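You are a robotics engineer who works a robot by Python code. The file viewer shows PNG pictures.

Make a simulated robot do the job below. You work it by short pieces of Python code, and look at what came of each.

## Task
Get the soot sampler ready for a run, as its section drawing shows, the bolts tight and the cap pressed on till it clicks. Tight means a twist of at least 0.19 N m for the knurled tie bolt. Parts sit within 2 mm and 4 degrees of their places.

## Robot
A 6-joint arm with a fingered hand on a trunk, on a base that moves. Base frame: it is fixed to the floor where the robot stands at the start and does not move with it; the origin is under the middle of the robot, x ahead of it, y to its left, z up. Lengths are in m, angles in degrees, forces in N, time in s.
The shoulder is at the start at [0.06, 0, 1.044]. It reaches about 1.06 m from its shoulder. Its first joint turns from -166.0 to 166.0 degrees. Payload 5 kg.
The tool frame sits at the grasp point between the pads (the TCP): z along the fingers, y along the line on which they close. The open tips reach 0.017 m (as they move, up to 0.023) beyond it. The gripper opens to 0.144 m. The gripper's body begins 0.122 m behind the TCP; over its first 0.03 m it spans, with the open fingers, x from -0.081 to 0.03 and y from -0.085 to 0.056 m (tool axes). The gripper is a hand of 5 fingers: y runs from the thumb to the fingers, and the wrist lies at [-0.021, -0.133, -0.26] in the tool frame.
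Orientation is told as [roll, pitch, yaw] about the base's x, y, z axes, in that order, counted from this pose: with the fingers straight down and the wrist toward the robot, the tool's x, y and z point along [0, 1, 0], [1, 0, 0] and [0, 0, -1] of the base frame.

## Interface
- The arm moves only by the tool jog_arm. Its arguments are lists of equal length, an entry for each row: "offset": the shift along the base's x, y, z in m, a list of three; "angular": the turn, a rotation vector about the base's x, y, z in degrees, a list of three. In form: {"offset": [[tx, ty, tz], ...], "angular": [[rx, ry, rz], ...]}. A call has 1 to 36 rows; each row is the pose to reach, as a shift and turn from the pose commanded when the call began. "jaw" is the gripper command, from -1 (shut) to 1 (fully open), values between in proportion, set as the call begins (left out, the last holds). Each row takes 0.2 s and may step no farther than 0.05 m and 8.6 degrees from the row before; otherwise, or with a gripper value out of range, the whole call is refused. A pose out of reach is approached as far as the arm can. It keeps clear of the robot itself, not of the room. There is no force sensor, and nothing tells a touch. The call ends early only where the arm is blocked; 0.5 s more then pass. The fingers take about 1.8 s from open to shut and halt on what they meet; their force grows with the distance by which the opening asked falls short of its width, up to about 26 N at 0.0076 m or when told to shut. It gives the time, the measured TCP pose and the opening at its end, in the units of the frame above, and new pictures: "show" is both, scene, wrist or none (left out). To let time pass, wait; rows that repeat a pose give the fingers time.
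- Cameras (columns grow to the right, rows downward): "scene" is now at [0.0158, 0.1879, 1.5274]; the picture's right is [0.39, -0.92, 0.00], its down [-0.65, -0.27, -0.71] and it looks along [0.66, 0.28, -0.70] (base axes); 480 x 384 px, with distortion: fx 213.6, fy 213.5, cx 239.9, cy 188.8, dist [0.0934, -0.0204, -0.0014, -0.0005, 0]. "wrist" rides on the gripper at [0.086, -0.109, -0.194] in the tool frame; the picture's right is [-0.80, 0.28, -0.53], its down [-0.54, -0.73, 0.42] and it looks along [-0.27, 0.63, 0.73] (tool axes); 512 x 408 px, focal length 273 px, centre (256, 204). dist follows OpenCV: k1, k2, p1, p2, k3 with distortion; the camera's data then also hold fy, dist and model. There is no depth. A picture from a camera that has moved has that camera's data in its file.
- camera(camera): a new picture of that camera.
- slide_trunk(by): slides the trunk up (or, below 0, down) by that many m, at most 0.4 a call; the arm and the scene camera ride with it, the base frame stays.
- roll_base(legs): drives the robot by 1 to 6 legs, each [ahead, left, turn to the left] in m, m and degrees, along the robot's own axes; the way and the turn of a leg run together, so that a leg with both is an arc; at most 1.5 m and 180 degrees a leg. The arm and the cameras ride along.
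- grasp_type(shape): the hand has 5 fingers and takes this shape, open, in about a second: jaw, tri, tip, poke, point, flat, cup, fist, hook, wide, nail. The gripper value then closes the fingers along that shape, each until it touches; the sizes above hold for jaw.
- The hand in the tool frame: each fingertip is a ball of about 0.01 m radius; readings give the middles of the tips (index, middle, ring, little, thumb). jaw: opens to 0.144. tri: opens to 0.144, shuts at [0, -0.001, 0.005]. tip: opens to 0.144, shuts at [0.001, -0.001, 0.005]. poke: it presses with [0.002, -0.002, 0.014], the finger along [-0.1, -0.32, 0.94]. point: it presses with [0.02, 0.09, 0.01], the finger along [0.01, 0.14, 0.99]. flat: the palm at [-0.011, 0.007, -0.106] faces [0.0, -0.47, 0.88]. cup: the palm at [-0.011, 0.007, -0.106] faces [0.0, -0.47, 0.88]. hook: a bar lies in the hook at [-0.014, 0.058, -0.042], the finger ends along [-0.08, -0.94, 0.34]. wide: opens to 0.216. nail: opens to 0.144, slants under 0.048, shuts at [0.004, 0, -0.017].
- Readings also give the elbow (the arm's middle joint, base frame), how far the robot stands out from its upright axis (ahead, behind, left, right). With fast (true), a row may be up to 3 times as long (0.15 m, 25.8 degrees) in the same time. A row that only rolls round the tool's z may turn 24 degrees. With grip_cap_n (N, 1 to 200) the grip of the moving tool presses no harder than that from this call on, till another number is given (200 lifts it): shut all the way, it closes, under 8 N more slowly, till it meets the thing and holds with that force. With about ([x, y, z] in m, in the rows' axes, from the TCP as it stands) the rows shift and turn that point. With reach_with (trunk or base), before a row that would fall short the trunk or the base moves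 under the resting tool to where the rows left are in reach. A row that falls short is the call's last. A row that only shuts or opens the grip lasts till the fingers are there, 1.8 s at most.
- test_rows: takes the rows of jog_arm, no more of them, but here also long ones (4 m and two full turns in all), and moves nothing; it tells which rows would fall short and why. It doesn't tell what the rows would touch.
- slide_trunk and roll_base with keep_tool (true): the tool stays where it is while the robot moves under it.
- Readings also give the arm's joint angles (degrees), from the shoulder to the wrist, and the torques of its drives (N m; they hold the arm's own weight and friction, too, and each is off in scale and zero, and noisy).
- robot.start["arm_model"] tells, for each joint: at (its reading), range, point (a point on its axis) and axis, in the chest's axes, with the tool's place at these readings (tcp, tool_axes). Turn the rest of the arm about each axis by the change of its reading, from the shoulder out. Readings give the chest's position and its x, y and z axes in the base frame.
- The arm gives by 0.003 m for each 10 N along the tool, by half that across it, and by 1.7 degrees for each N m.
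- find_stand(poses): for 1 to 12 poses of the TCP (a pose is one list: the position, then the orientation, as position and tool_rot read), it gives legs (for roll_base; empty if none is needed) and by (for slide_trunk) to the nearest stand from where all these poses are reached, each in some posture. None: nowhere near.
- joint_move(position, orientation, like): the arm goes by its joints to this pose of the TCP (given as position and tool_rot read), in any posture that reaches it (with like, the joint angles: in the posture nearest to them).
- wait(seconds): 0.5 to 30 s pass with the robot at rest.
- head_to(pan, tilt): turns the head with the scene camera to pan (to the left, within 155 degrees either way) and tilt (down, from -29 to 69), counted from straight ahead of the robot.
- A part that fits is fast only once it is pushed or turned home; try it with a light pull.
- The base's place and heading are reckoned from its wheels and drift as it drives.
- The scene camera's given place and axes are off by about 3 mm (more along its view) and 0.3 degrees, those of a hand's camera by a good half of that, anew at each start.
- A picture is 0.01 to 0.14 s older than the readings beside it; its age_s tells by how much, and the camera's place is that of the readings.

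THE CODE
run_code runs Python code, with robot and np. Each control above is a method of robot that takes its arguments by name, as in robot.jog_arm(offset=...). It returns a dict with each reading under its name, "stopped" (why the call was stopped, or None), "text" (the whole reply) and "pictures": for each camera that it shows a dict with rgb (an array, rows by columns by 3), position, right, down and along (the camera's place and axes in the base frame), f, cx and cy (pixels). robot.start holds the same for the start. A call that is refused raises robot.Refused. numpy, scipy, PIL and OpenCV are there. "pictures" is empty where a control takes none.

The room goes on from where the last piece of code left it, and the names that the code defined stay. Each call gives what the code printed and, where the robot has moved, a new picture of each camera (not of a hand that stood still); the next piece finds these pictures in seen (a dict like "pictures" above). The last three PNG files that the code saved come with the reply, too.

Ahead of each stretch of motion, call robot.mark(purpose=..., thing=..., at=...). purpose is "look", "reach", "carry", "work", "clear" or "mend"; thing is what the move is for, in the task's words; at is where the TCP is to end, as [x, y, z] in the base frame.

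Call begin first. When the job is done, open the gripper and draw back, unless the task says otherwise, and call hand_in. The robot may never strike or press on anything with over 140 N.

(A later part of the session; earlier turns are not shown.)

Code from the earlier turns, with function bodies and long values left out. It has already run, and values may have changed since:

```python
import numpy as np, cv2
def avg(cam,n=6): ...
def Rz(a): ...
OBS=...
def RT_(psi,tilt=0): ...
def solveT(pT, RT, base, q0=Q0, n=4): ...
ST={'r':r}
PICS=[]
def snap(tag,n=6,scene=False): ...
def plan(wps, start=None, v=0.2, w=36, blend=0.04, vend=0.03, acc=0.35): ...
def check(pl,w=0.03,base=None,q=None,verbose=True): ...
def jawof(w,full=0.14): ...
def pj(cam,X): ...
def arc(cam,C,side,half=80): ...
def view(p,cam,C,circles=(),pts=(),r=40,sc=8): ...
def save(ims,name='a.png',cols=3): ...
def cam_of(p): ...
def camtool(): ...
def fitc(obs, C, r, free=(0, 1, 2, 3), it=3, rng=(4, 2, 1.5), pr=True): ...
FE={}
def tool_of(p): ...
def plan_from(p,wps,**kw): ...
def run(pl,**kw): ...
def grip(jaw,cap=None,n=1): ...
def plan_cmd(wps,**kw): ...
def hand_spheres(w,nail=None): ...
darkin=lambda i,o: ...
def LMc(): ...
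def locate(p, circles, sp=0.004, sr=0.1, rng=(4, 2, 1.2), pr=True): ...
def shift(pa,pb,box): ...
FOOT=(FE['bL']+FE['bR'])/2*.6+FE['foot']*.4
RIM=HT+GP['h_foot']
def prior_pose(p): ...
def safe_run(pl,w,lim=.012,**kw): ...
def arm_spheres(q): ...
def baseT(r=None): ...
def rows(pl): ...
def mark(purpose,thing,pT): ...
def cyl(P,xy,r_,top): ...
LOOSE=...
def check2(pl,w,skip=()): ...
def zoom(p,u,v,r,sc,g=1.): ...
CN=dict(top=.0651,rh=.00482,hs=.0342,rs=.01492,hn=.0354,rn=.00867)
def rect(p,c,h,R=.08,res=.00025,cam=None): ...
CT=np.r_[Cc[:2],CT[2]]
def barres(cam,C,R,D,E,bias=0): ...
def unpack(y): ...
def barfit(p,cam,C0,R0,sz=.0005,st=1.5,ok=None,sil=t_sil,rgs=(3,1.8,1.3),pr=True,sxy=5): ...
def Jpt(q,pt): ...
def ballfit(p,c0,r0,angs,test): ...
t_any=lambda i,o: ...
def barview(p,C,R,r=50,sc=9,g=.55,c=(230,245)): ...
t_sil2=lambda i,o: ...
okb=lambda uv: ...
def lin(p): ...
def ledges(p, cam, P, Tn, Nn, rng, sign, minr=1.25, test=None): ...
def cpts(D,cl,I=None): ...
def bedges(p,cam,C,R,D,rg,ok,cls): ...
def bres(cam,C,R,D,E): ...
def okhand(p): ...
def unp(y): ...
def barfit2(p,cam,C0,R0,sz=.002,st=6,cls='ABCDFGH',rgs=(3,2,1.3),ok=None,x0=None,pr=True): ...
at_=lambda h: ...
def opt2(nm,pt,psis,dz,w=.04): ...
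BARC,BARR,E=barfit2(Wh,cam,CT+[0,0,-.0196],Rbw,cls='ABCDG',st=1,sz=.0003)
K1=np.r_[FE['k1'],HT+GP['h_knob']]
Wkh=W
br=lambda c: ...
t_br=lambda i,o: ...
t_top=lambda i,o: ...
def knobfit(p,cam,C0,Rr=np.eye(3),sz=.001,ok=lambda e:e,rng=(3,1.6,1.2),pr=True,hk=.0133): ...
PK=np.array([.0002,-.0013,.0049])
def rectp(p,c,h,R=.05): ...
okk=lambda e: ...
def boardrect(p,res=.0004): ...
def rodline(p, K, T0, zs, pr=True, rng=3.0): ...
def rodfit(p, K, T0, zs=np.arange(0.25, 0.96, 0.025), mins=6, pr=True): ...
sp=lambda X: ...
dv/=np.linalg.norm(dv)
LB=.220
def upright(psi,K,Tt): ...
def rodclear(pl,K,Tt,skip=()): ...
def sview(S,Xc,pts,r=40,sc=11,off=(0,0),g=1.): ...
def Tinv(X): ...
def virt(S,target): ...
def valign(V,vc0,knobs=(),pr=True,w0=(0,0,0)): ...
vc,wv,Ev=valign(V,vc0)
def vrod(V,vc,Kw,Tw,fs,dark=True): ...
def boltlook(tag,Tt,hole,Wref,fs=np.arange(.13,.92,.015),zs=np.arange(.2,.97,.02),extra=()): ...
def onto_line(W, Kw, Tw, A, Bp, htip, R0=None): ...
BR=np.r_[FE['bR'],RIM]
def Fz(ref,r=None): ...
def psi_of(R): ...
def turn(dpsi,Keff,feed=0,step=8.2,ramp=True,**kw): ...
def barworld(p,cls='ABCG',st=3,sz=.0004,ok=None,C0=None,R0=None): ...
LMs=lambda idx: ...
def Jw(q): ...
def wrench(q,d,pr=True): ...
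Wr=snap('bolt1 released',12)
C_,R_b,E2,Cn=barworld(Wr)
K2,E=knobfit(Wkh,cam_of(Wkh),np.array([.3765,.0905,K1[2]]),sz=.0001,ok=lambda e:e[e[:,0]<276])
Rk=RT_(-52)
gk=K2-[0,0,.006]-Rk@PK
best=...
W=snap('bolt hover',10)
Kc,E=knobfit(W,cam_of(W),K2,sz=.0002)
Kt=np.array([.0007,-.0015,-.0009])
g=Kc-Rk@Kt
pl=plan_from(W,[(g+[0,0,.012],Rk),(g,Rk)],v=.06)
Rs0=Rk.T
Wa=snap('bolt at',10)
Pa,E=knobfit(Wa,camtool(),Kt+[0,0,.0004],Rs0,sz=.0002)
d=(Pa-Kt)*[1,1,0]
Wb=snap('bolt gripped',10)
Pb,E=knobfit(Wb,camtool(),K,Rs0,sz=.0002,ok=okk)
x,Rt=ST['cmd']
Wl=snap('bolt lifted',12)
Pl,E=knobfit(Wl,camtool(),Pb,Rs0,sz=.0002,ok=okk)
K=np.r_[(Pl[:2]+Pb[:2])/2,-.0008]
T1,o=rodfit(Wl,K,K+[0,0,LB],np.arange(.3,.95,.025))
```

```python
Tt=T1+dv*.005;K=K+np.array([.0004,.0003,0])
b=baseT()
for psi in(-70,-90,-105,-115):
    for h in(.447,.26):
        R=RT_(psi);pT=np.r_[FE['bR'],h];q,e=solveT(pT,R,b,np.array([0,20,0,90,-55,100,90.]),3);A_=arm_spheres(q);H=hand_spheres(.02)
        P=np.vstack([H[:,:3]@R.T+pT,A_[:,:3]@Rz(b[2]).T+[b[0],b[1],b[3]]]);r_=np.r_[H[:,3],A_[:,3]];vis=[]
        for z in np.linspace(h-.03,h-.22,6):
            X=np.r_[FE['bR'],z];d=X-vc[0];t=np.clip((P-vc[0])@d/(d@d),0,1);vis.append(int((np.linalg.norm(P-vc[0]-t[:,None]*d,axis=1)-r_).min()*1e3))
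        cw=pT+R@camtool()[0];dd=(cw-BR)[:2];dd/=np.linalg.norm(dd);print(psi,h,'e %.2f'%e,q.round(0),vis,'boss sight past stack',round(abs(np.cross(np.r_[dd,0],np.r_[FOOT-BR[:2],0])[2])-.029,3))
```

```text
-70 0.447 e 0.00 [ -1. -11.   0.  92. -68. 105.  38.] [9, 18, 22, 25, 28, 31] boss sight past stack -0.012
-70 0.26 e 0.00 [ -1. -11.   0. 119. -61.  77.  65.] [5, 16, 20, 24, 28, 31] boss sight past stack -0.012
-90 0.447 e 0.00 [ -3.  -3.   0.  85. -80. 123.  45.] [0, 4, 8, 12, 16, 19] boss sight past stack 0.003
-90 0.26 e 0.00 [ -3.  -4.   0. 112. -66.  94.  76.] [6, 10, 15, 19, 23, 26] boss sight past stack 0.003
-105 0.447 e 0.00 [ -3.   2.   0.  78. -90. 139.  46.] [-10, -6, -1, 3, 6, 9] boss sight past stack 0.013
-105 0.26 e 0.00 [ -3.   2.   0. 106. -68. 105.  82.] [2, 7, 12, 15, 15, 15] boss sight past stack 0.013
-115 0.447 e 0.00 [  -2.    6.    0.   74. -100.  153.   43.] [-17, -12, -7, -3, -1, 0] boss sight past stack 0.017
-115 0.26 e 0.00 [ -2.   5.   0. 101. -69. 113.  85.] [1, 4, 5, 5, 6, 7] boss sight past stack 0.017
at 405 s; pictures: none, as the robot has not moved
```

```python
BARC=np.r_[C_[:2],BARC[2]]+[0,-.0002,0];BARR=Rz(-90.4);HL=BARC-BARR[:,0]*.052;HR=BARC+BARR[:,0]*.052
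Rs=upright(-73,K,Tt);hov=HR+[0,0,.009]-Rs@Tt
c,Rk_=ST['cmd']
pl=plan([(np.array([.345,.12,.37]),Rk_),(np.array([.215,.30,.47]),Rs),(hov+[.002,-.025,.03],Rs),(hov,Rs)],start=ST['cmd'],v=.2,blend=.04,acc=.2)
assert rodclear(pl,K,Tt)>.004
safe_run(pl,.02)
W,V,vc2,Kw,Tw,T2=boltlook('bolt over',Tt,HR,Wl);Wo2=W
```

```text
rod {'holder': 0.025, 'stack': 0.037, 'bar': 0.006}
rows 19 ikerr 0.00 maxdq 7 q_end [ -2. -10.   0.  91. -71. 108.  39.] elbow max 91 q6 min 64 q7 -2..39 {}
stopped None t 409.7 at [0.1772 0.4752 0.4492] err mm [-0.3  1.   1.8] deg [-0.01 -0.05  0.36] w 0.0203 q [-2.2, -9.8, 0.0, 91.3, -71.4, 107.7, 38.7]
fix [-0.92  0.63 -2.24 -3.07 -1.06 -1.09] [(62, 0.11), (11, 0.83), (72, 0.13), (72, 0.08), (48, 0.09), (72, 0.25)]
rod tip [  5.23  -5.55 219.2 ] knob off 0.44 39 mad 0.04
scene rot mrad [-1.9   6.44  1.58 -0.12 -0.1 ] 114 [20, 24, 22, 24, 24, 24] mad 0.20
rod right of model (knob,tip) [0.44 1.43] 53 0.13
rod - hole at bar [-0.74 -1.16] tip [-0.76 -1.09  8.9 ] knob shift (array([-2.7 ,  0.99]), 0.846) [0.26, -14.21, -0.69, -16.33, -2.35, -1.79, 0.14]
at 410 s; pictures: scene, wrist, a.png
```

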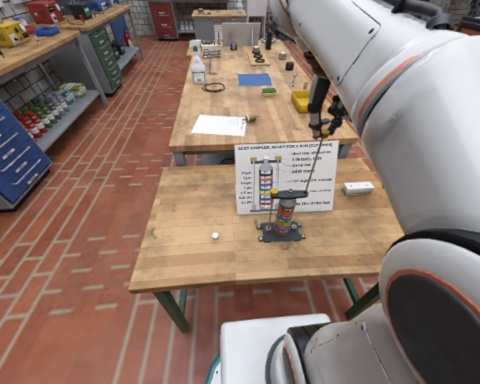

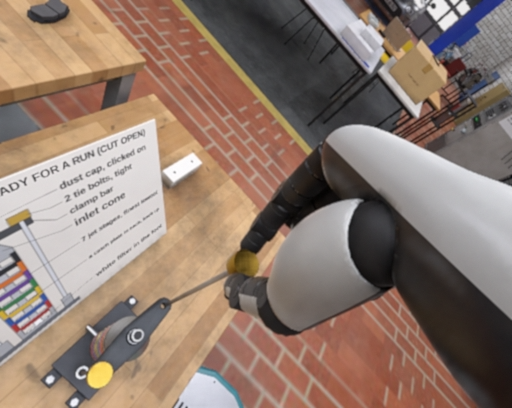

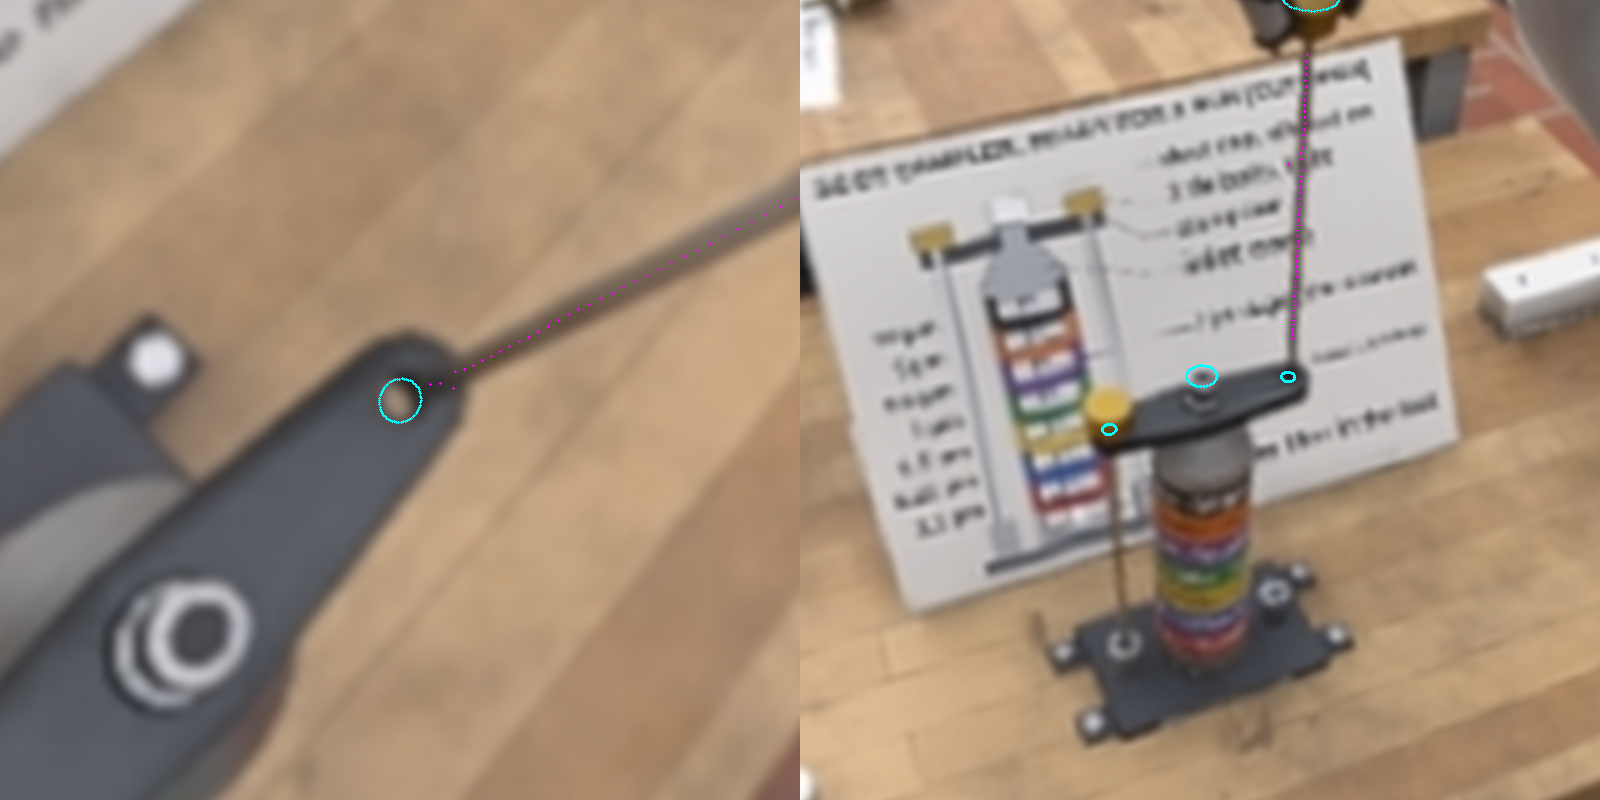

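```python
Kn,E=knobfit(W,camtool(),K,Rs0,sz=.0002,ok=okk)
Tt=T2-dv*.001
x0_,R0_=ST['cmd'];d=np.array([.0007,.0011,0]);mark('work','tie bolt',np.r_[FE['bR'],.236])
run(plan_cmd([(x0_+d+[0,0,-.004],R0_),(x0_+d+[0,0,-.014],R0_)],v=.015,vend=.012,blend=.001))
W,V2,vc2,Kw,Tw,T2=boltlook('bolt in bar',Tt,HR,Wo2)
print('bar shift in scene',shift(V,V2,(236,206,268,226)))
```

```text
bolt over knob [ 2.1  -1.74 -0.77] d [ 0.31  0.06 -0.03] [(21, -0.2, 0.22), (5, -0.37, 0.29), (14, -0.59, 0.16)]
stopped None t 411.7 at [0.177  0.4746 0.4338] err mm [-1.3 -0.7  0.4] deg [-0.04 -0.02  0.34] w 0.0204 q [-2.1, -10.3, 0.0, 93.8, -70.2, 105.4, 41.0]
fix [-0.51  0.84 -1.93 -0.84 -1.48 -0.64] [(63, 0.15), (10, 0.83), (72, 0.15), (72, 0.11), (45, 0.13), (72, 0.23)]
rod tip [  4.86  -4.56 219.2 ] knob off 1.01 39 mad 0.05
scene rot mrad [-2.03  6.47  1.39 -0.11 -0.11] 113 [20, 24, 21, 24, 24, 24] mad 0.20
rod right of model (knob,tip) [ 0.22 -0.77] 53 0.14
rod - hole at bar [0.19 0.24] tip [ 0.22  0.22 -6.48] knob shift (array([-0.37, -0.25]), 0.984) [0.21, -13.53, -0.53, -16.96, -2.33, -1.8, 0.14]
bar shift in scene (array([ 0.02, -0.01]), 0.998)
at 412 s; pictures: scene, wrist, a.png
```

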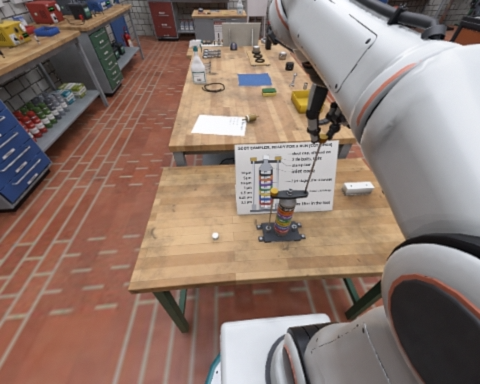

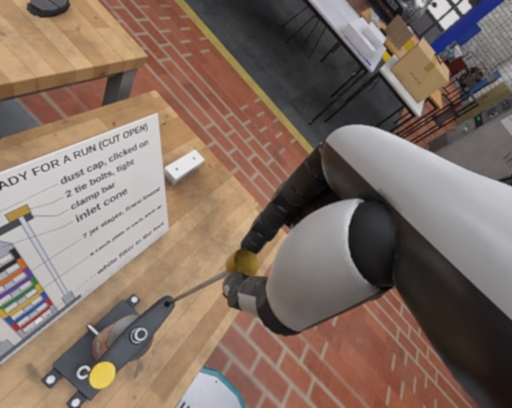

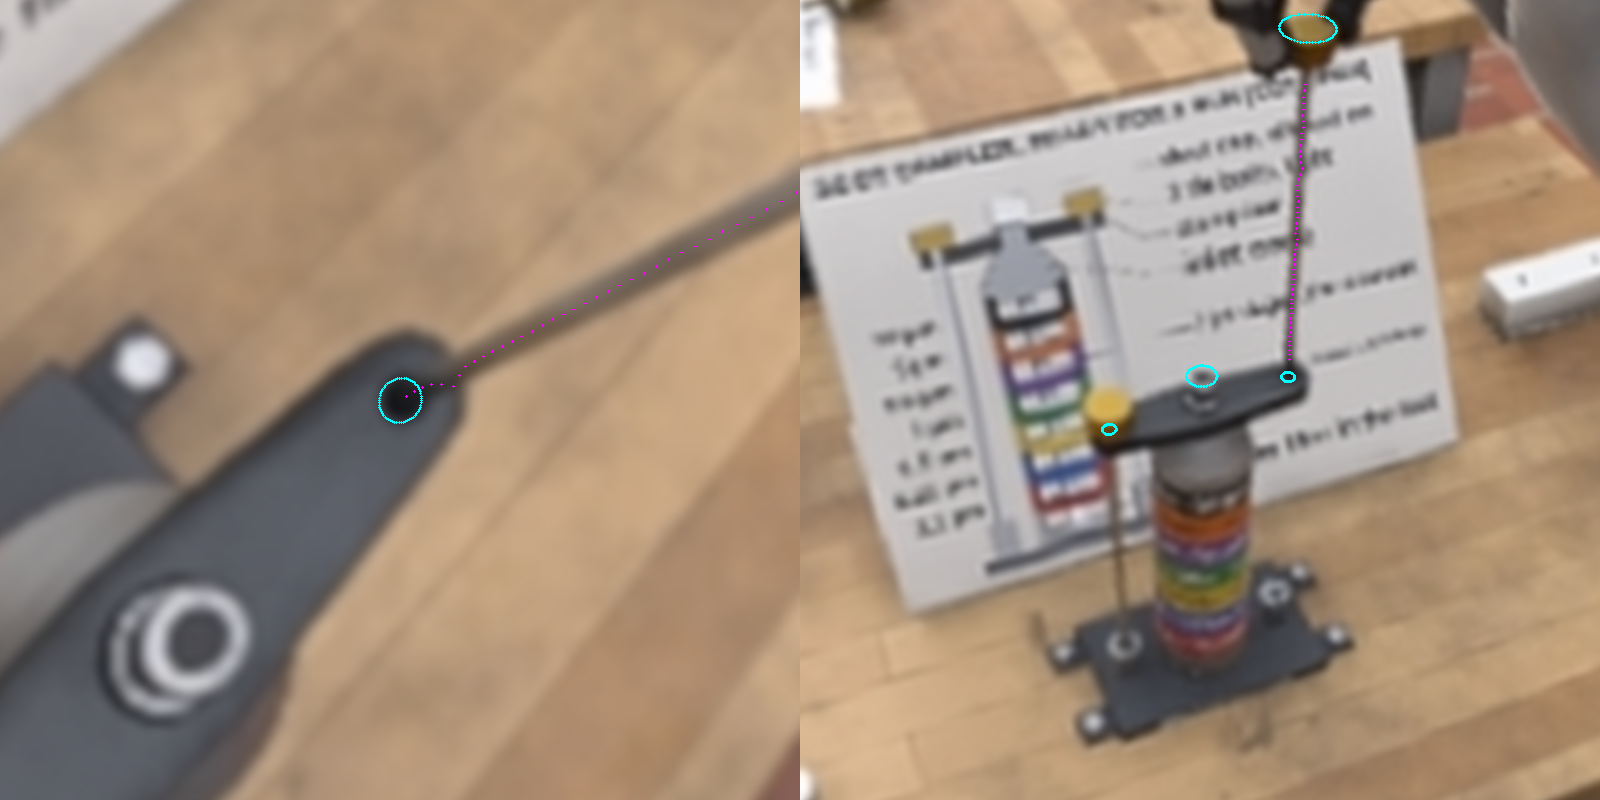

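```python
Kn,E=knobfit(W,camtool(),K,Rs0,sz=.0002,ok=okk)
x,Rt=tool_of(W);Knew=np.array([.0023,-.0016,-.0008]);Kw=Kw+Rt@(Knew-K)*.7;K=Knew
st,(p1,R1)=onto_line(W,Kw,Tw,HR+[.0006,0,0],BR,.19);_,(p2,R2)=onto_line(W,Kw,Tw,HR+[.0006,0,0],BR,RIM+.011)
pl=plan([(p1,R1),(p2+[.0005,.0005,0],R2)],start=st,v=.06,w=10,vend=.02,blend=.01);print(st[0],p1,p2);check(pl,.02);print(check2(pl,.02));run(pl)
Tt=T2
W,V2,vc2,Kw,Tw,T2=boltlook('bolt over boss',Tt,HR,Wo2,fs=np.r_[np.arange(.35,.95,.015)],zs=np.arange(.3,.97,.02))
print('tip - boss',(Tw-BR)*1e3,'bar shift in scene',shift(V,V2,(236,206,262,226)));Kn,E=knobfit(W,camtool(),K,Rs0,sz=.0002,ok=okk)
save([view(V2,vc2,BR+[0,0,.03],[(BR,.003)],[pj(vc2,Tw)],r=25,sc=16),view(W,camtool(),np.array([0,0,.08]),[],[pj(camtool(),Tt)],r=50,sc=8)],'b.png')
```

```text
bolt in bar knob [ 2.43 -1.78 -0.77] d [ 0.55  0.29 -0.03] [(21, -0.19, 0.33), (3, -0.98, 0.01), (17, -0.44, 0.18)]
[0.1764 0.4751 0.4319] [0.1769 0.4742 0.4093] [0.1775 0.4743 0.257 ]
rows 16 ikerr 0.00 maxdq 2 q_end [ -2. -10.   0. 118. -63.  80.  68.] elbow max 118 q6 min 80 q7 43..68 {}
loose {'stack': 0.018, 'bar': 0.022}
0.018
stopped None t 415.4 at [0.1781 0.4738 0.26  ] err mm [ 0.1 -0.9  3. ] deg [-0.1   0.12 -0.02] w 0.021 q [-2.1, -9.9, 0.0, 117.9, -63.3, 80.2, 67.1]
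fix [-0.03  1.35 -1.73 -1.58 -1.91  0.3 ] [(65, 0.07), (11, 0.77), (72, 0.22), (72, 0.08), (72, 0.22)]
rod tip [  2.35  -6.55 219.21] knob off 3.00 27 mad 0.60
scene rot mrad [-1.71  6.5   0.63 -0.21 -0.13] 108 [20, 24, 21, 21, 24, 24] mad 0.24
rod right of model (knob,tip) [ 1.55 -2.08] 40 0.21
rod - hole at bar [ 0.64 -0.32] tip [  -0.49    2.19 -179.99] knob shift (array([ 0.69, -0.31]), 0.961) [0.33, -14.44, -0.78, -16.9, -2.26, -0.99, 0.14]
tip - boss [-1.8491  2.0423 12.3257] bar shift in scene (array([-0.07,  0.06]), 0.997)
bolt over boss knob [ 1.63 -1.87 -0.79] d [-0.7  -0.2  -0.01] [(19, -0.03, 0.16), (1, -0.84, 0.0), (14, -0.12, 0.35)]
at 415 s; pictures: scene, wrist, a.png, b.png
```

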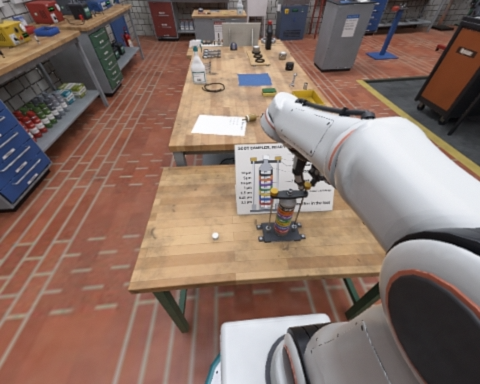

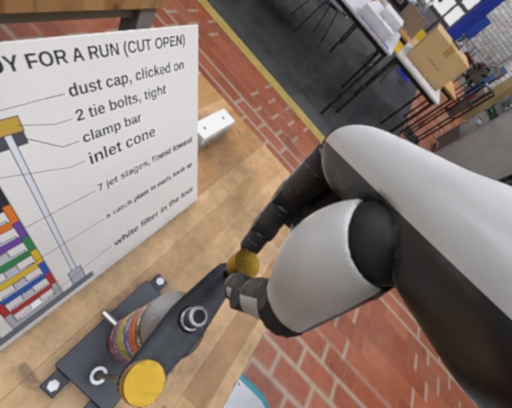

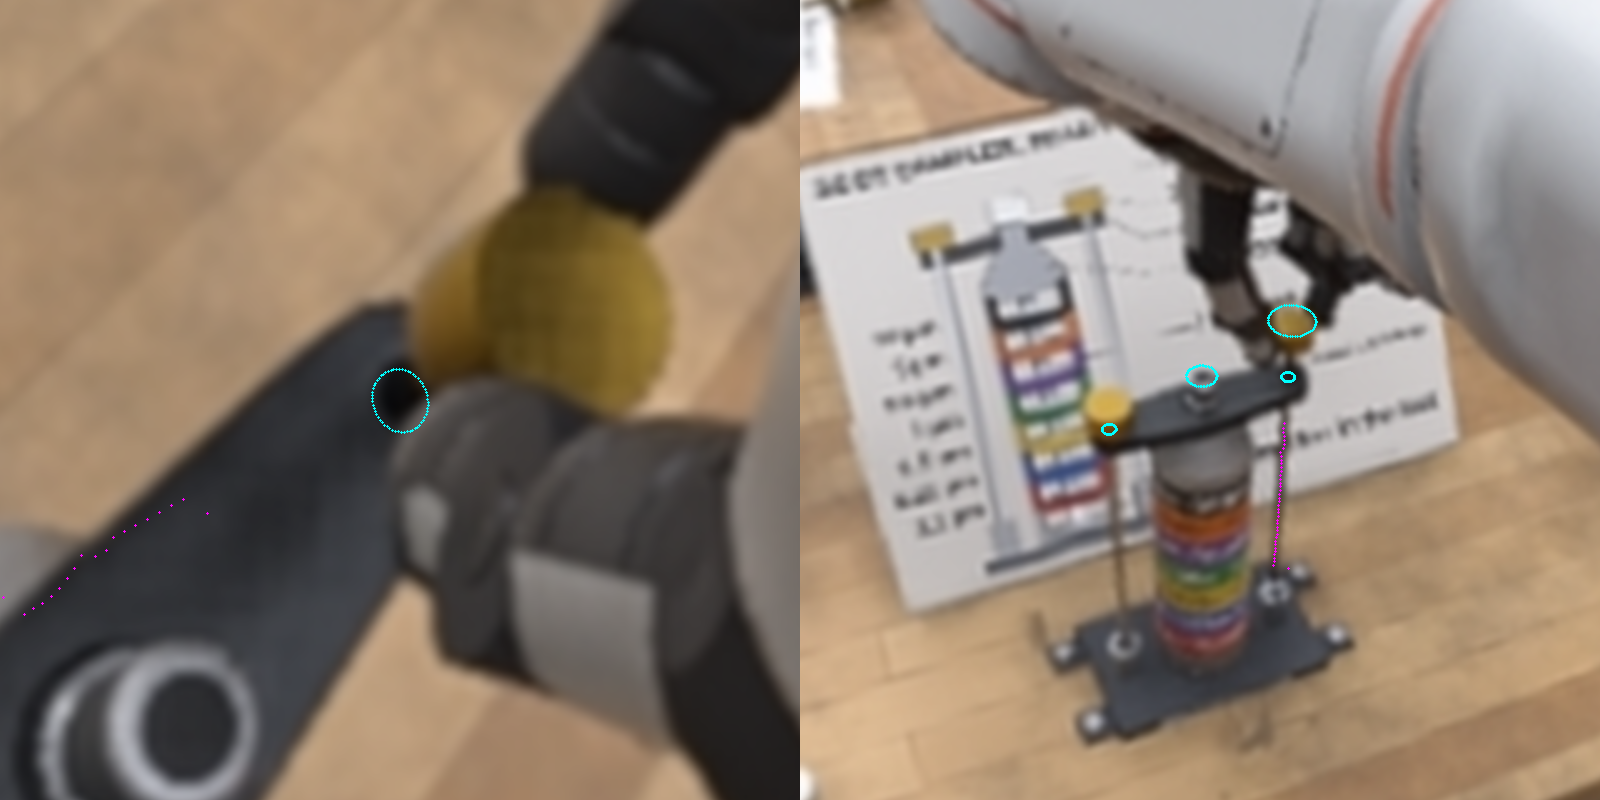

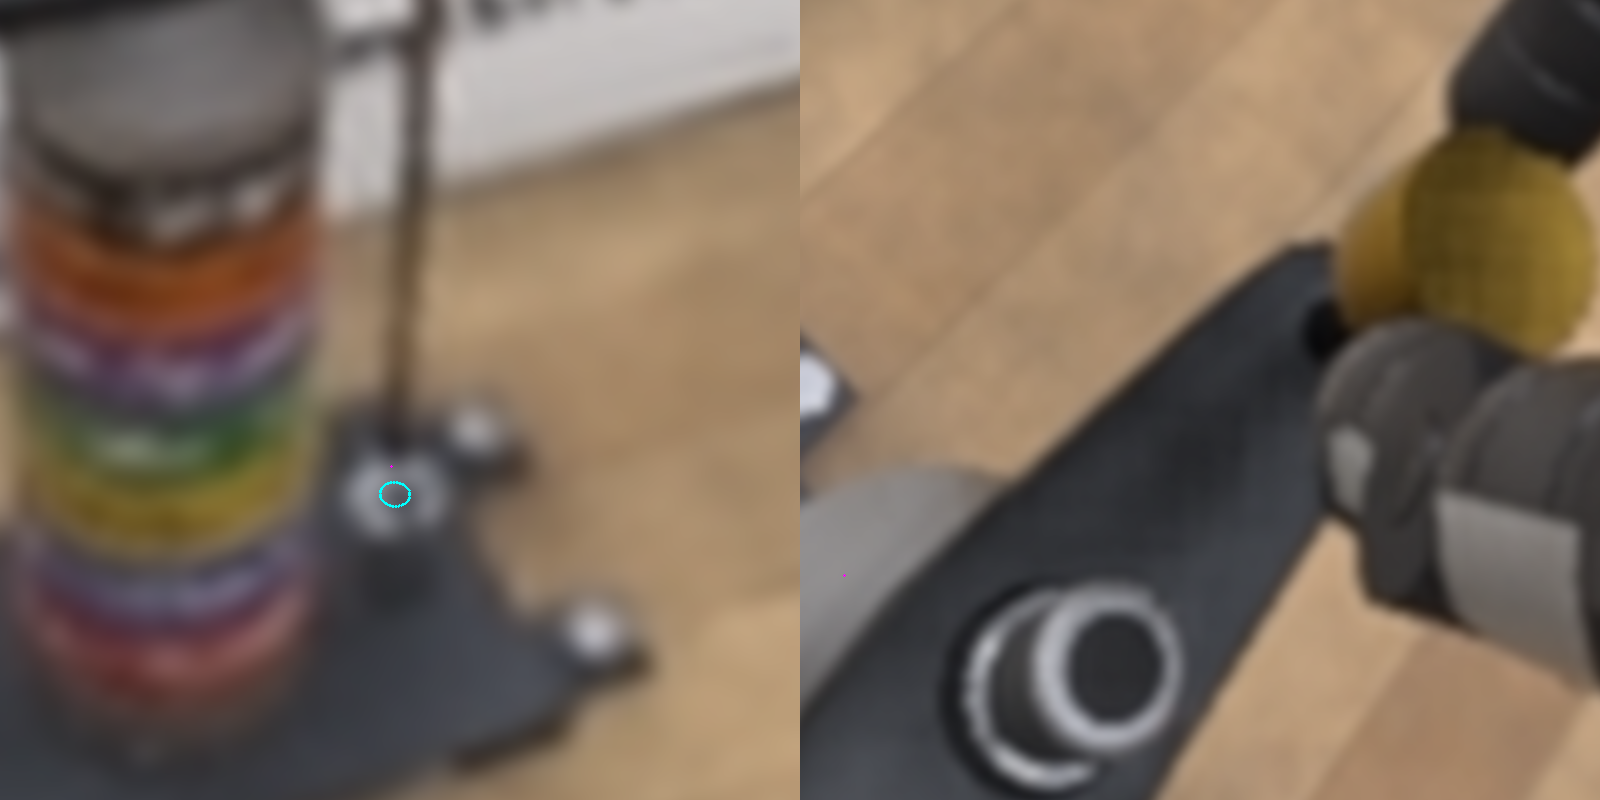

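```python
locate(W,LMs([0,2,3,4])+[(CT,CN['rh'],darkin,'all',.8)],sp=.004,sr=.15);x,Rt=tool_of(W)
Km=np.array([.0019,-.0018,-.0008]);Tm=Tt+(Km-K);a_,b_=x+Rt@Km,x+Rt@Tm;fh=(a_[2]-HR[2])/(a_[2]-b_[2]);print('rod-hole',(a_+(b_-a_)*fh-HR)*1e3,'tip-boss',(b_-BR)*1e3)
ref=np.array(ST['r']['joint torques']);x0_,R0_=ST['cmd'];d=np.array([0,0,0.])
run(plan_cmd([(x0_+d-[0,0,.0165],R0_)],v=.02,vend=.012));dz=.0165;print('F',Fz(ref),ST['r']['joint torques'])
if Fz(ref)<2.5:
    run(plan_cmd([(x0_+d-[0,0,.0235],R0_)],v=.015,vend=.012));print('F',Fz(ref),ST['r']['joint torques']);wrench(ST['r']['joint angles'],np.array(ST['r']['joint torques'])-ref)
Wi=snap('bolt in boss',12);locate(Wi,LMs([0,2,3,4])+[(CT,CN['rh'],darkin,'all',.8)],sp=.003,sr=.15);x,Rt=tool_of(Wi);Kn,E=knobfit(Wi,camtool(),Km,Rs0,sz=.0003,ok=okk);print('knob top',x+Rt@Kn)
S=avg('scene',8);V3,_=virt(S,np.r_[FOOT,.25])
save([view(V3,vc2,BR+[0,0,.03],[(BR,.003)],r=25,sc=16),view(Wi,camtool(),K,[],E,r=50,sc=8)])
```

```text
fix [ 0.09  1.36 -1.67 -1.65 -1.65 -0.29] [(65, 0.08), (72, 0.22), (72, 0.08), (72, 0.22)]
rod-hole [1.0369 0.3962 0.    ] tip-boss [-0.1206 -0.9627 12.4224]
stopped None t 416.7 at [0.1802 0.4737 0.2422] err mm [ 2.3 -1.   1.7] deg [-0.15  0.12  0.02] w 0.021 q [-2.0, -9.0, 0.0, 119.5, -63.0, 77.8, 69.6]
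F -0.5620596720426103 [0.4, -15.08, -0.61, -16.92, -2.31, -0.9, 0.1]
stopped None t 417.6 at [0.1793 0.4739 0.2387] err mm [ 1.3 -0.8  5.2] deg [-0.11 -0.03  0.09] w 0.0208 q [-2.0, -8.9, 0.0, 120.1, -63.1, 77.0, 70.5]
F 3.843663499553243 [0.38, -11.87, -0.78, -15.41, -2.0, -0.98, 0.12]
hand pushes N [ 1.  -1.  -4.7] twists N m [-0.004  0.005  0.014] J7 row [ 0.057  0.     0.013  0.175 -0.592 -0.787] res [-0.29  0.53 -0.   -0.3  -0.01  0.01 -0.  ]
fix [-0.77  0.84 -1.43 -1.49 -2.15 -1.42] [(66, 0.08), (72, 0.2), (72, 0.05), (72, 0.32)]
bolt in boss knob [ 1.51 -2.07 -0.78] d [-0.48 -0.03 -0.02] [(20, -0.07, 0.2), (4, -0.71, 0.07), (13, -0.65, 0.56)]
knob top [0.1796 0.477  0.2381]
at 418 s; pictures: scene, wrist, a.png
```

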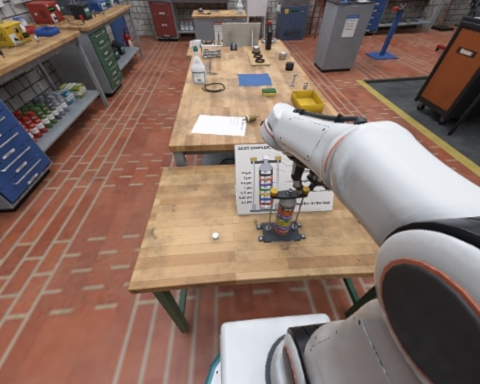

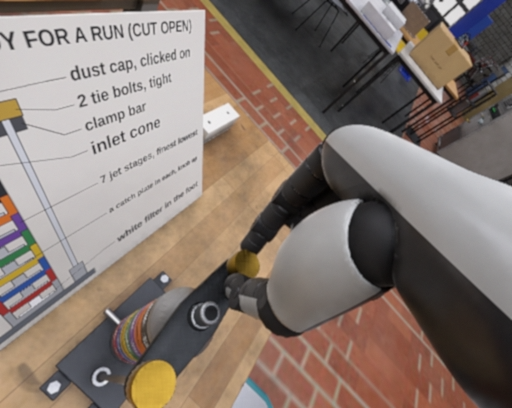

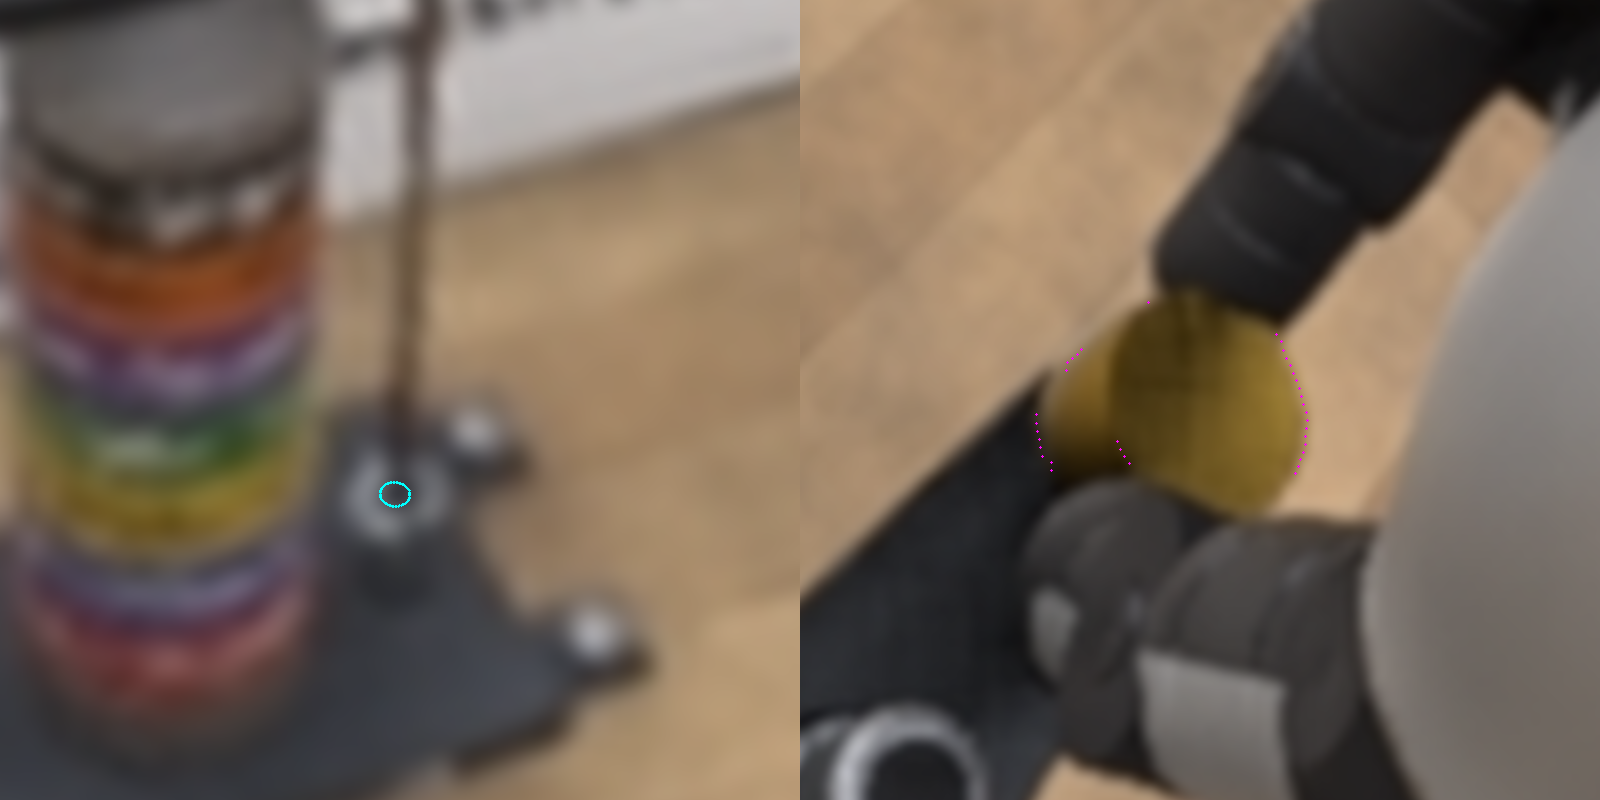

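```python
locate(Wo2,LMs([0,2,3,4])+[(CT,CN['rh'],darkin,'all',.8)],sp=.004,sr=.15,pr=False)
for pics in([Wi,Wr],[W,Wr],[Wo2,Wr]):
    fitc([(p,arc(cam_of(p),np.r_[FE['bL'],.237],'far',95),t_br) for p in pics],np.r_[FE['bL'],.237],.0124,rng=(3,2,1.3))
def turn(dpsi,Keff,feed=0,step=8.2,dxy=(0,0),**kw):
    x,R=ST['cmd'];c=x+R@Keff;n=int(np.ceil(abs(dpsi)/step))+1;w=np.ones(n)
    if n>2: w[0]=w[-1]=.5
    s=np.cumsum(w)/w.sum();L=[(c+np.r_[np.array(dxy)*min(1,3*f_),-feed*f_]-Rz(dpsi*f_)@R@Keff,Rz(dpsi*f_)@R) for f_ in s];pl=((x,R),L)
    e,wo,q=check(pl,.02,verbose=False);assert e<.05 and min(wo.values())>.012,(e,wo);return run(pl,**kw)
Keff=np.array([0,-.0019,-.0008]);mark('work','tie bolt',ST['cmd'][0])
turn(-160,Keff,feed=-.0003,dxy=(.0005,-.0002))
t1=np.array(ST['r']['joint torques']);print(ST['r']['fingertips'])
Wt=snap('turn',10);locate(Wt,LMc(),sp=.003);x,Rt=tool_of(Wt);print('knob top',x+Rt@Km)
grip(jawof(.037));t0=np.array(ST['r']['joint torques']);wrench(ST['r']['joint angles'],t1-t0)
Wr2=snap('bolt2 released',12);El=locate(Wr2,LMc(),sp=.003)
Kr,E=knobfit(Wr2,cam_of(Wr2),np.r_[FE['bR'],.2373],sz=.001)
save([view(Wr2,cam_of(Wr2),Kr,[],E+[e[0] for e in El],r=110,sc=4)])
```

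```text
C [0.1798 0.5798 0.2383] h 247.74 r 12.26 n [35, 48] mad 0.12
C [0.1799 0.5798 0.2382] h 247.68 r 12.27 n [40, 48] mad 0.09
C [0.1797 0.58   0.2375] h 246.95 r 12.56 n [48, 48] mad 0.10
stopped None t 422.1 at [0.1767 0.4778 0.2381] err mm [-0.  -0.1  4.3] deg [-0.35 -0.15 -0.25] w 0.0208 q [21.6, 21.3, 0.0, 84.1, -30.3, 135.4, 161.6]
[[0.0009, 0.0183, 0.0059], [-0.0125, -0.0033, -0.0834], [-0.0354, -0.0061, -0.0929], [-0.0531, -0.0079, -0.1004], [0.0001, -0.0223, 0.0045]]
fix [ 2.85  1.49 -1.25 -0.23 -0.04 -0.5 ] [(66, 0.11), (72, 0.1), (72, 0.09)]
knob top [0.1792 0.4767 0.2376]
grip None 423.6 0.0422 [-0.0007, 0.0334, 0.006] [-0.0114, -0.0054, -0.0702] [-0.0001, -0.0299, 0.004]
hand pushes N [-2.6  0.5 -4.4] twists N m [ 0.013 -0.007 -0.158] J7 row [-0.054 -0.019  0.012 -0.359  0.494 -0.791] res [ 0.69 -0.16 -0.08  0.32  0.02 -0.   -0.  ]
fix [ 3.05  1.41  0.34 -0.75  0.02 -0.14] [(60, 0.1), (72, 0.1), (10, 0.73), (72, 0.09)]
bolt2 released knob [179.88 476.98 237.47] d [-0.23  0.29  0.17] [(47, -0.02, 0.39), (14, -0.28, 0.11), (24, 0.36, 0.39)]
at 424 s; pictures: scene, wrist, a.png
```

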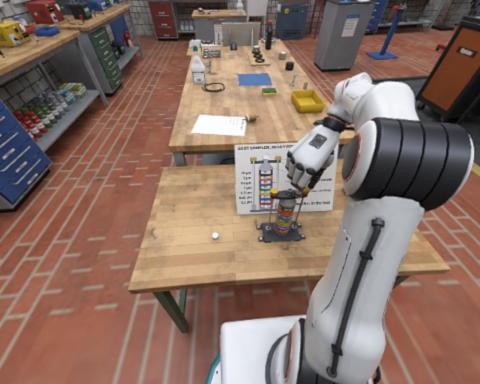

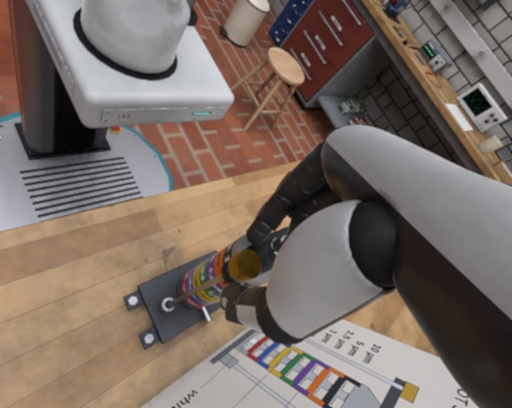

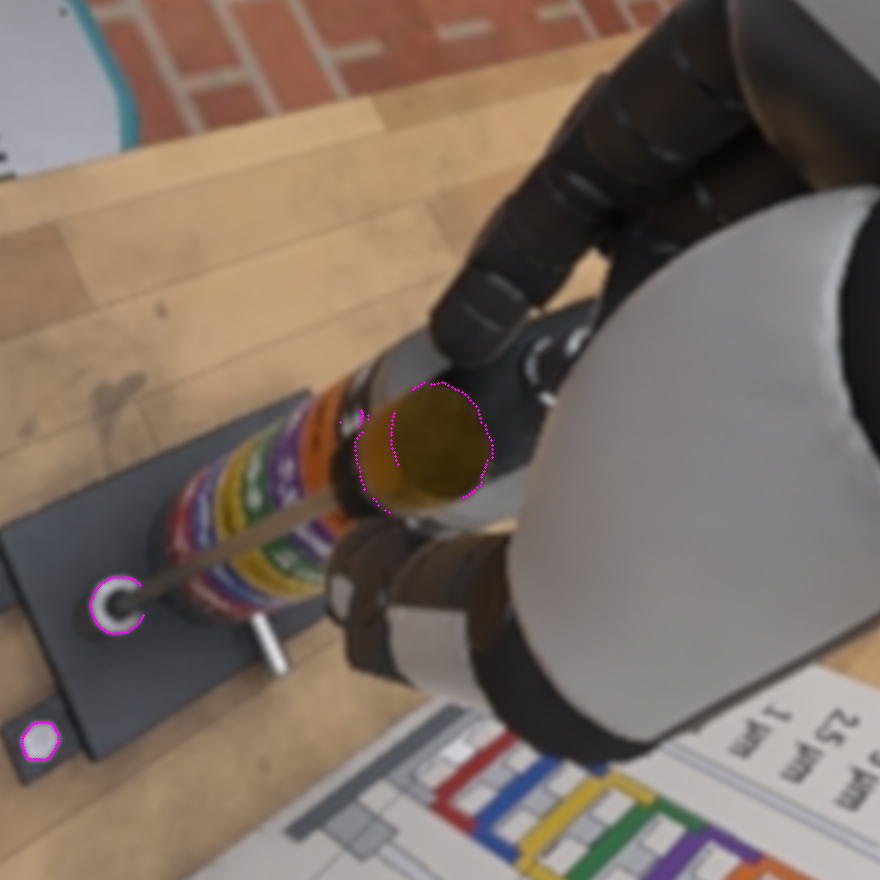

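```python
def knobtop(p,C,R=.016,res=.0001,gain=9):
    im=rect(p,C[:2],C[2],R=R,res=res).astype(np.float32);g=np.log(im[...,:2].mean(2)+5);n=g.shape[0];yy,xx=np.mgrid[:n,:n];m=(np.hypot(yy-n/2,xx-n/2)*res<.0112).astype(np.float32)
    h=(g-cv2.GaussianBlur(g*m,(0,0),18)/np.maximum(cv2.GaussianBlur(m,(0,0),18),1e-3))*m;return np.clip(128+h*gain*255,0,255).astype(np.uint8),h
def wk(p,Kt):
    x,Rt=tool_of(p);return x+Rt@Kt
iw=[i for i,p in enumerate(PICS) if p['tag']=='bolt in boss'];Wi1=PICS[iw[0]];Wt1=[p for p in PICS if p['tag']=='turn1'][0]
KLc=np.r_[FE['bL'],.238];KRc=np.r_[FE['bR'],.2377]
L_=[(Wi1,wk(Wi1,np.array([.0013,-.0018,-.0009]))),(Wt1,KLc),(Wr,KLc),(W,KLc),(Wi,KLc),(Wi,wk(Wi,Kn)),(Wt,KRc),(Wr2,KRc)]
save([cv2.cvtColor(cv2.resize(knobtop(p,C)[0],None,fx=1.4,fy=1.4),cv2.COLOR_GRAY2RGB) for p,C in L_],cols=4)
save([zoom(Wi,152,380,32,14,.8),zoom(Wr2,243,268,32,14,.5)],'b.png')
```

```text
at 424 s; pictures: a.png, b.png
```

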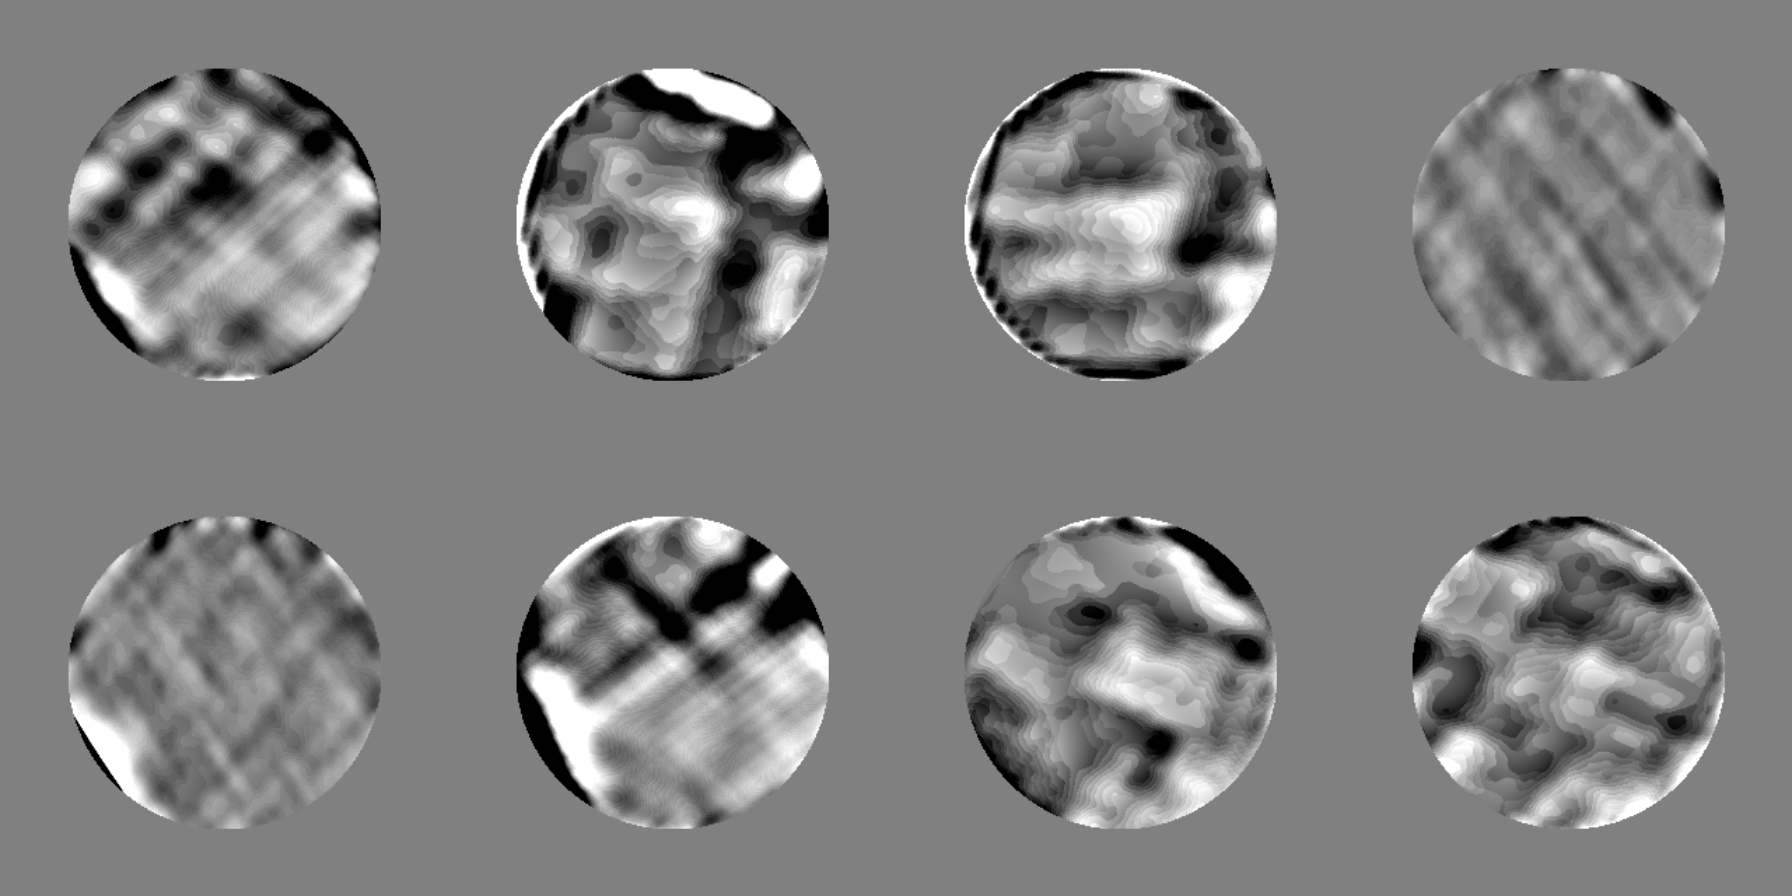

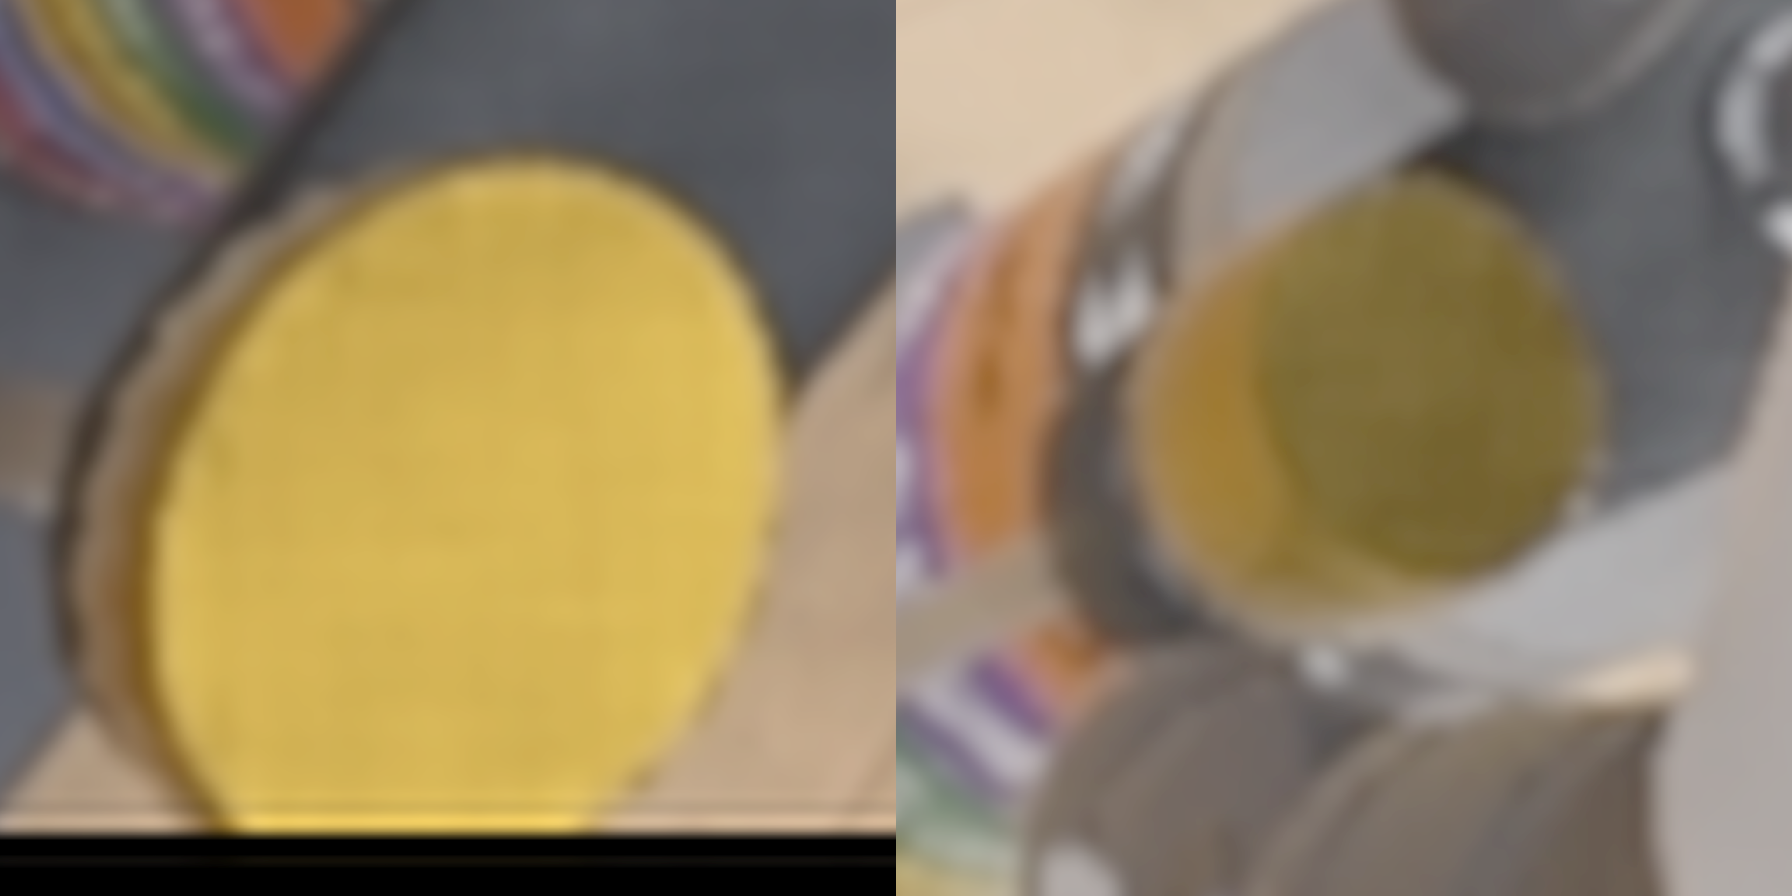

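```python
print(robot.start['arm_model']['range']);print(ST['r']["joints allow a turn about the tool's z of"],t1,t0)
b=baseT()
for nm in('bR','bL'):
    q=np.array([0,20,0,85,-30,135,160.]);L=[]
    for psi in np.arange(-240,150,10.):
        R=RT_(psi);q,e=solveT(np.r_[FE[nm],.2365]-R@[0,-.002,0],R,b,q,1)
        if psi%30==0 or e>.05: L.append('%d%s:%s'%(psi,'!' if e>.05 else '',q.round(0).astype(int).tolist()))
    print(nm,*L,sep='\n')
x,R=ST['cmd'];c=x+R@Keff
pl=((x,R),[(c-Rz(a)@R@Keff,Rz(a)@R) for a in np.arange(20,381,20.)]);o,_=rows(pl)
print(robot.test_rows(offset=o[:8],angular=[[0,0,a] for a in np.arange(20,161,20.)])['text'])
try: print(robot.test_rows(offset=o,angular=[[0,0,float(a)] for a in np.arange(20,381,20.)])['text'])
except Exception as e: print(e)
```

```text
[[-164.0, 164.0], [-84.0, 118.0], [0.0, 0.0], [2.0, 147.0], [-164.0, 164.0], [-164.0, 164.0], [-172.0, 172.0]]
[10.0, -210.0] [  0.53 -22.75  -0.57 -11.48   0.73   2.02   0.21] [ -0.39 -24.62  -0.49 -13.92   1.08   2.08   0.02]
bR
-240:[23, 20, 0, 86, -25, 131, 171]
-210:[16, 23, 0, 81, -48, 145, 138]
-180:[9, 22, 0, 83, -64, 146, 113]
-150:[3, 17, 0, 90, -68, 132, 100]
-120:[-1, 8, 0, 102, -67, 113, 90]
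-90:[-3, -3, 0, 114, -65, 90, 79]
-60:[1, -13, 0, 124, -57, 65, 61]
-30:[11, -19, 0, 129, -31, 43, 21]
0:[23, -17, 0, 127, 11, 43, -47]
30:[30, -8, 0, 119, 22, 65, -96]
60:[31, 3, 0, 108, 13, 88, -129]
90:[28, 12, 0, 96, -3, 110, -158]
110!:[23, 16, 0, 91, -15, 119, -172]
120!:[20, 15, 0, 91, -19, 118, -172]
130!:[16, 14, 0, 92, -23, 115, -172]
140!:[12, 13, 0, 94, -26, 112, -172]
bL
-240!:[14, 19, 0, 89, -20, 131, 172]
-230!:[10, 18, 0, 89, -23, 129, 172]
-210:[6, 20, 0, 85, -37, 138, 153]
-180:[-1, 21, 0, 84, -57, 146, 124]
-150:[-8, 17, 0, 89, -66, 138, 106]
-120:[-13, 10, 0, 99, -67, 121, 95]
-90:[-16, 0, 0, 111, -66, 101, 85]
-60:[-15, -11, 0, 122, -62, 77, 70]
-30:[-7, -20, 0, 129, -46, 52, 43]
0:[5, -21, 0, 131, -6, 39, -17]
30:[15, -15, 0, 125, 21, 55, -78]
60:[19, -4, 0, 115, 18, 78, -116]
90:[17, 6, 0, 103, 5, 101, -145]
120!:[12, 14, 0, 93, -14, 119, -172]
130!:[8, 14, 0, 93, -18, 118, -172]
140!:[4, 13, 0, 94, -21, 116, -172]
every row is in reach
fingertips at the last pose, as now bent (base frame): [[0.517, 0.408, 1.021], [0.489, 0.436, 1.096], [0.466, 0.428, 1.107], [0.451, 0.422, 1.116], [0.487, 0.462, 1.022]]
would fall short: row 17, 18, 19 (row 17: joint 6 at its end (1 is at the shoulder); short by 0.001 m and 4.0 degrees; another posture of the arm reaches the last pose; with reach_with the robot looks for a place from which the rows are in reach)
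fingertips at the last pose, as now bent (base frame): [[0.469, 0.45, 1.021], [0.509, 0.446, 1.096], [0.521, 0.467, 1.107], [0.529, 0.481, 1.116], [0.527, 0.428, 1.022]]
at 424 s; pictures: scene, wrist
```

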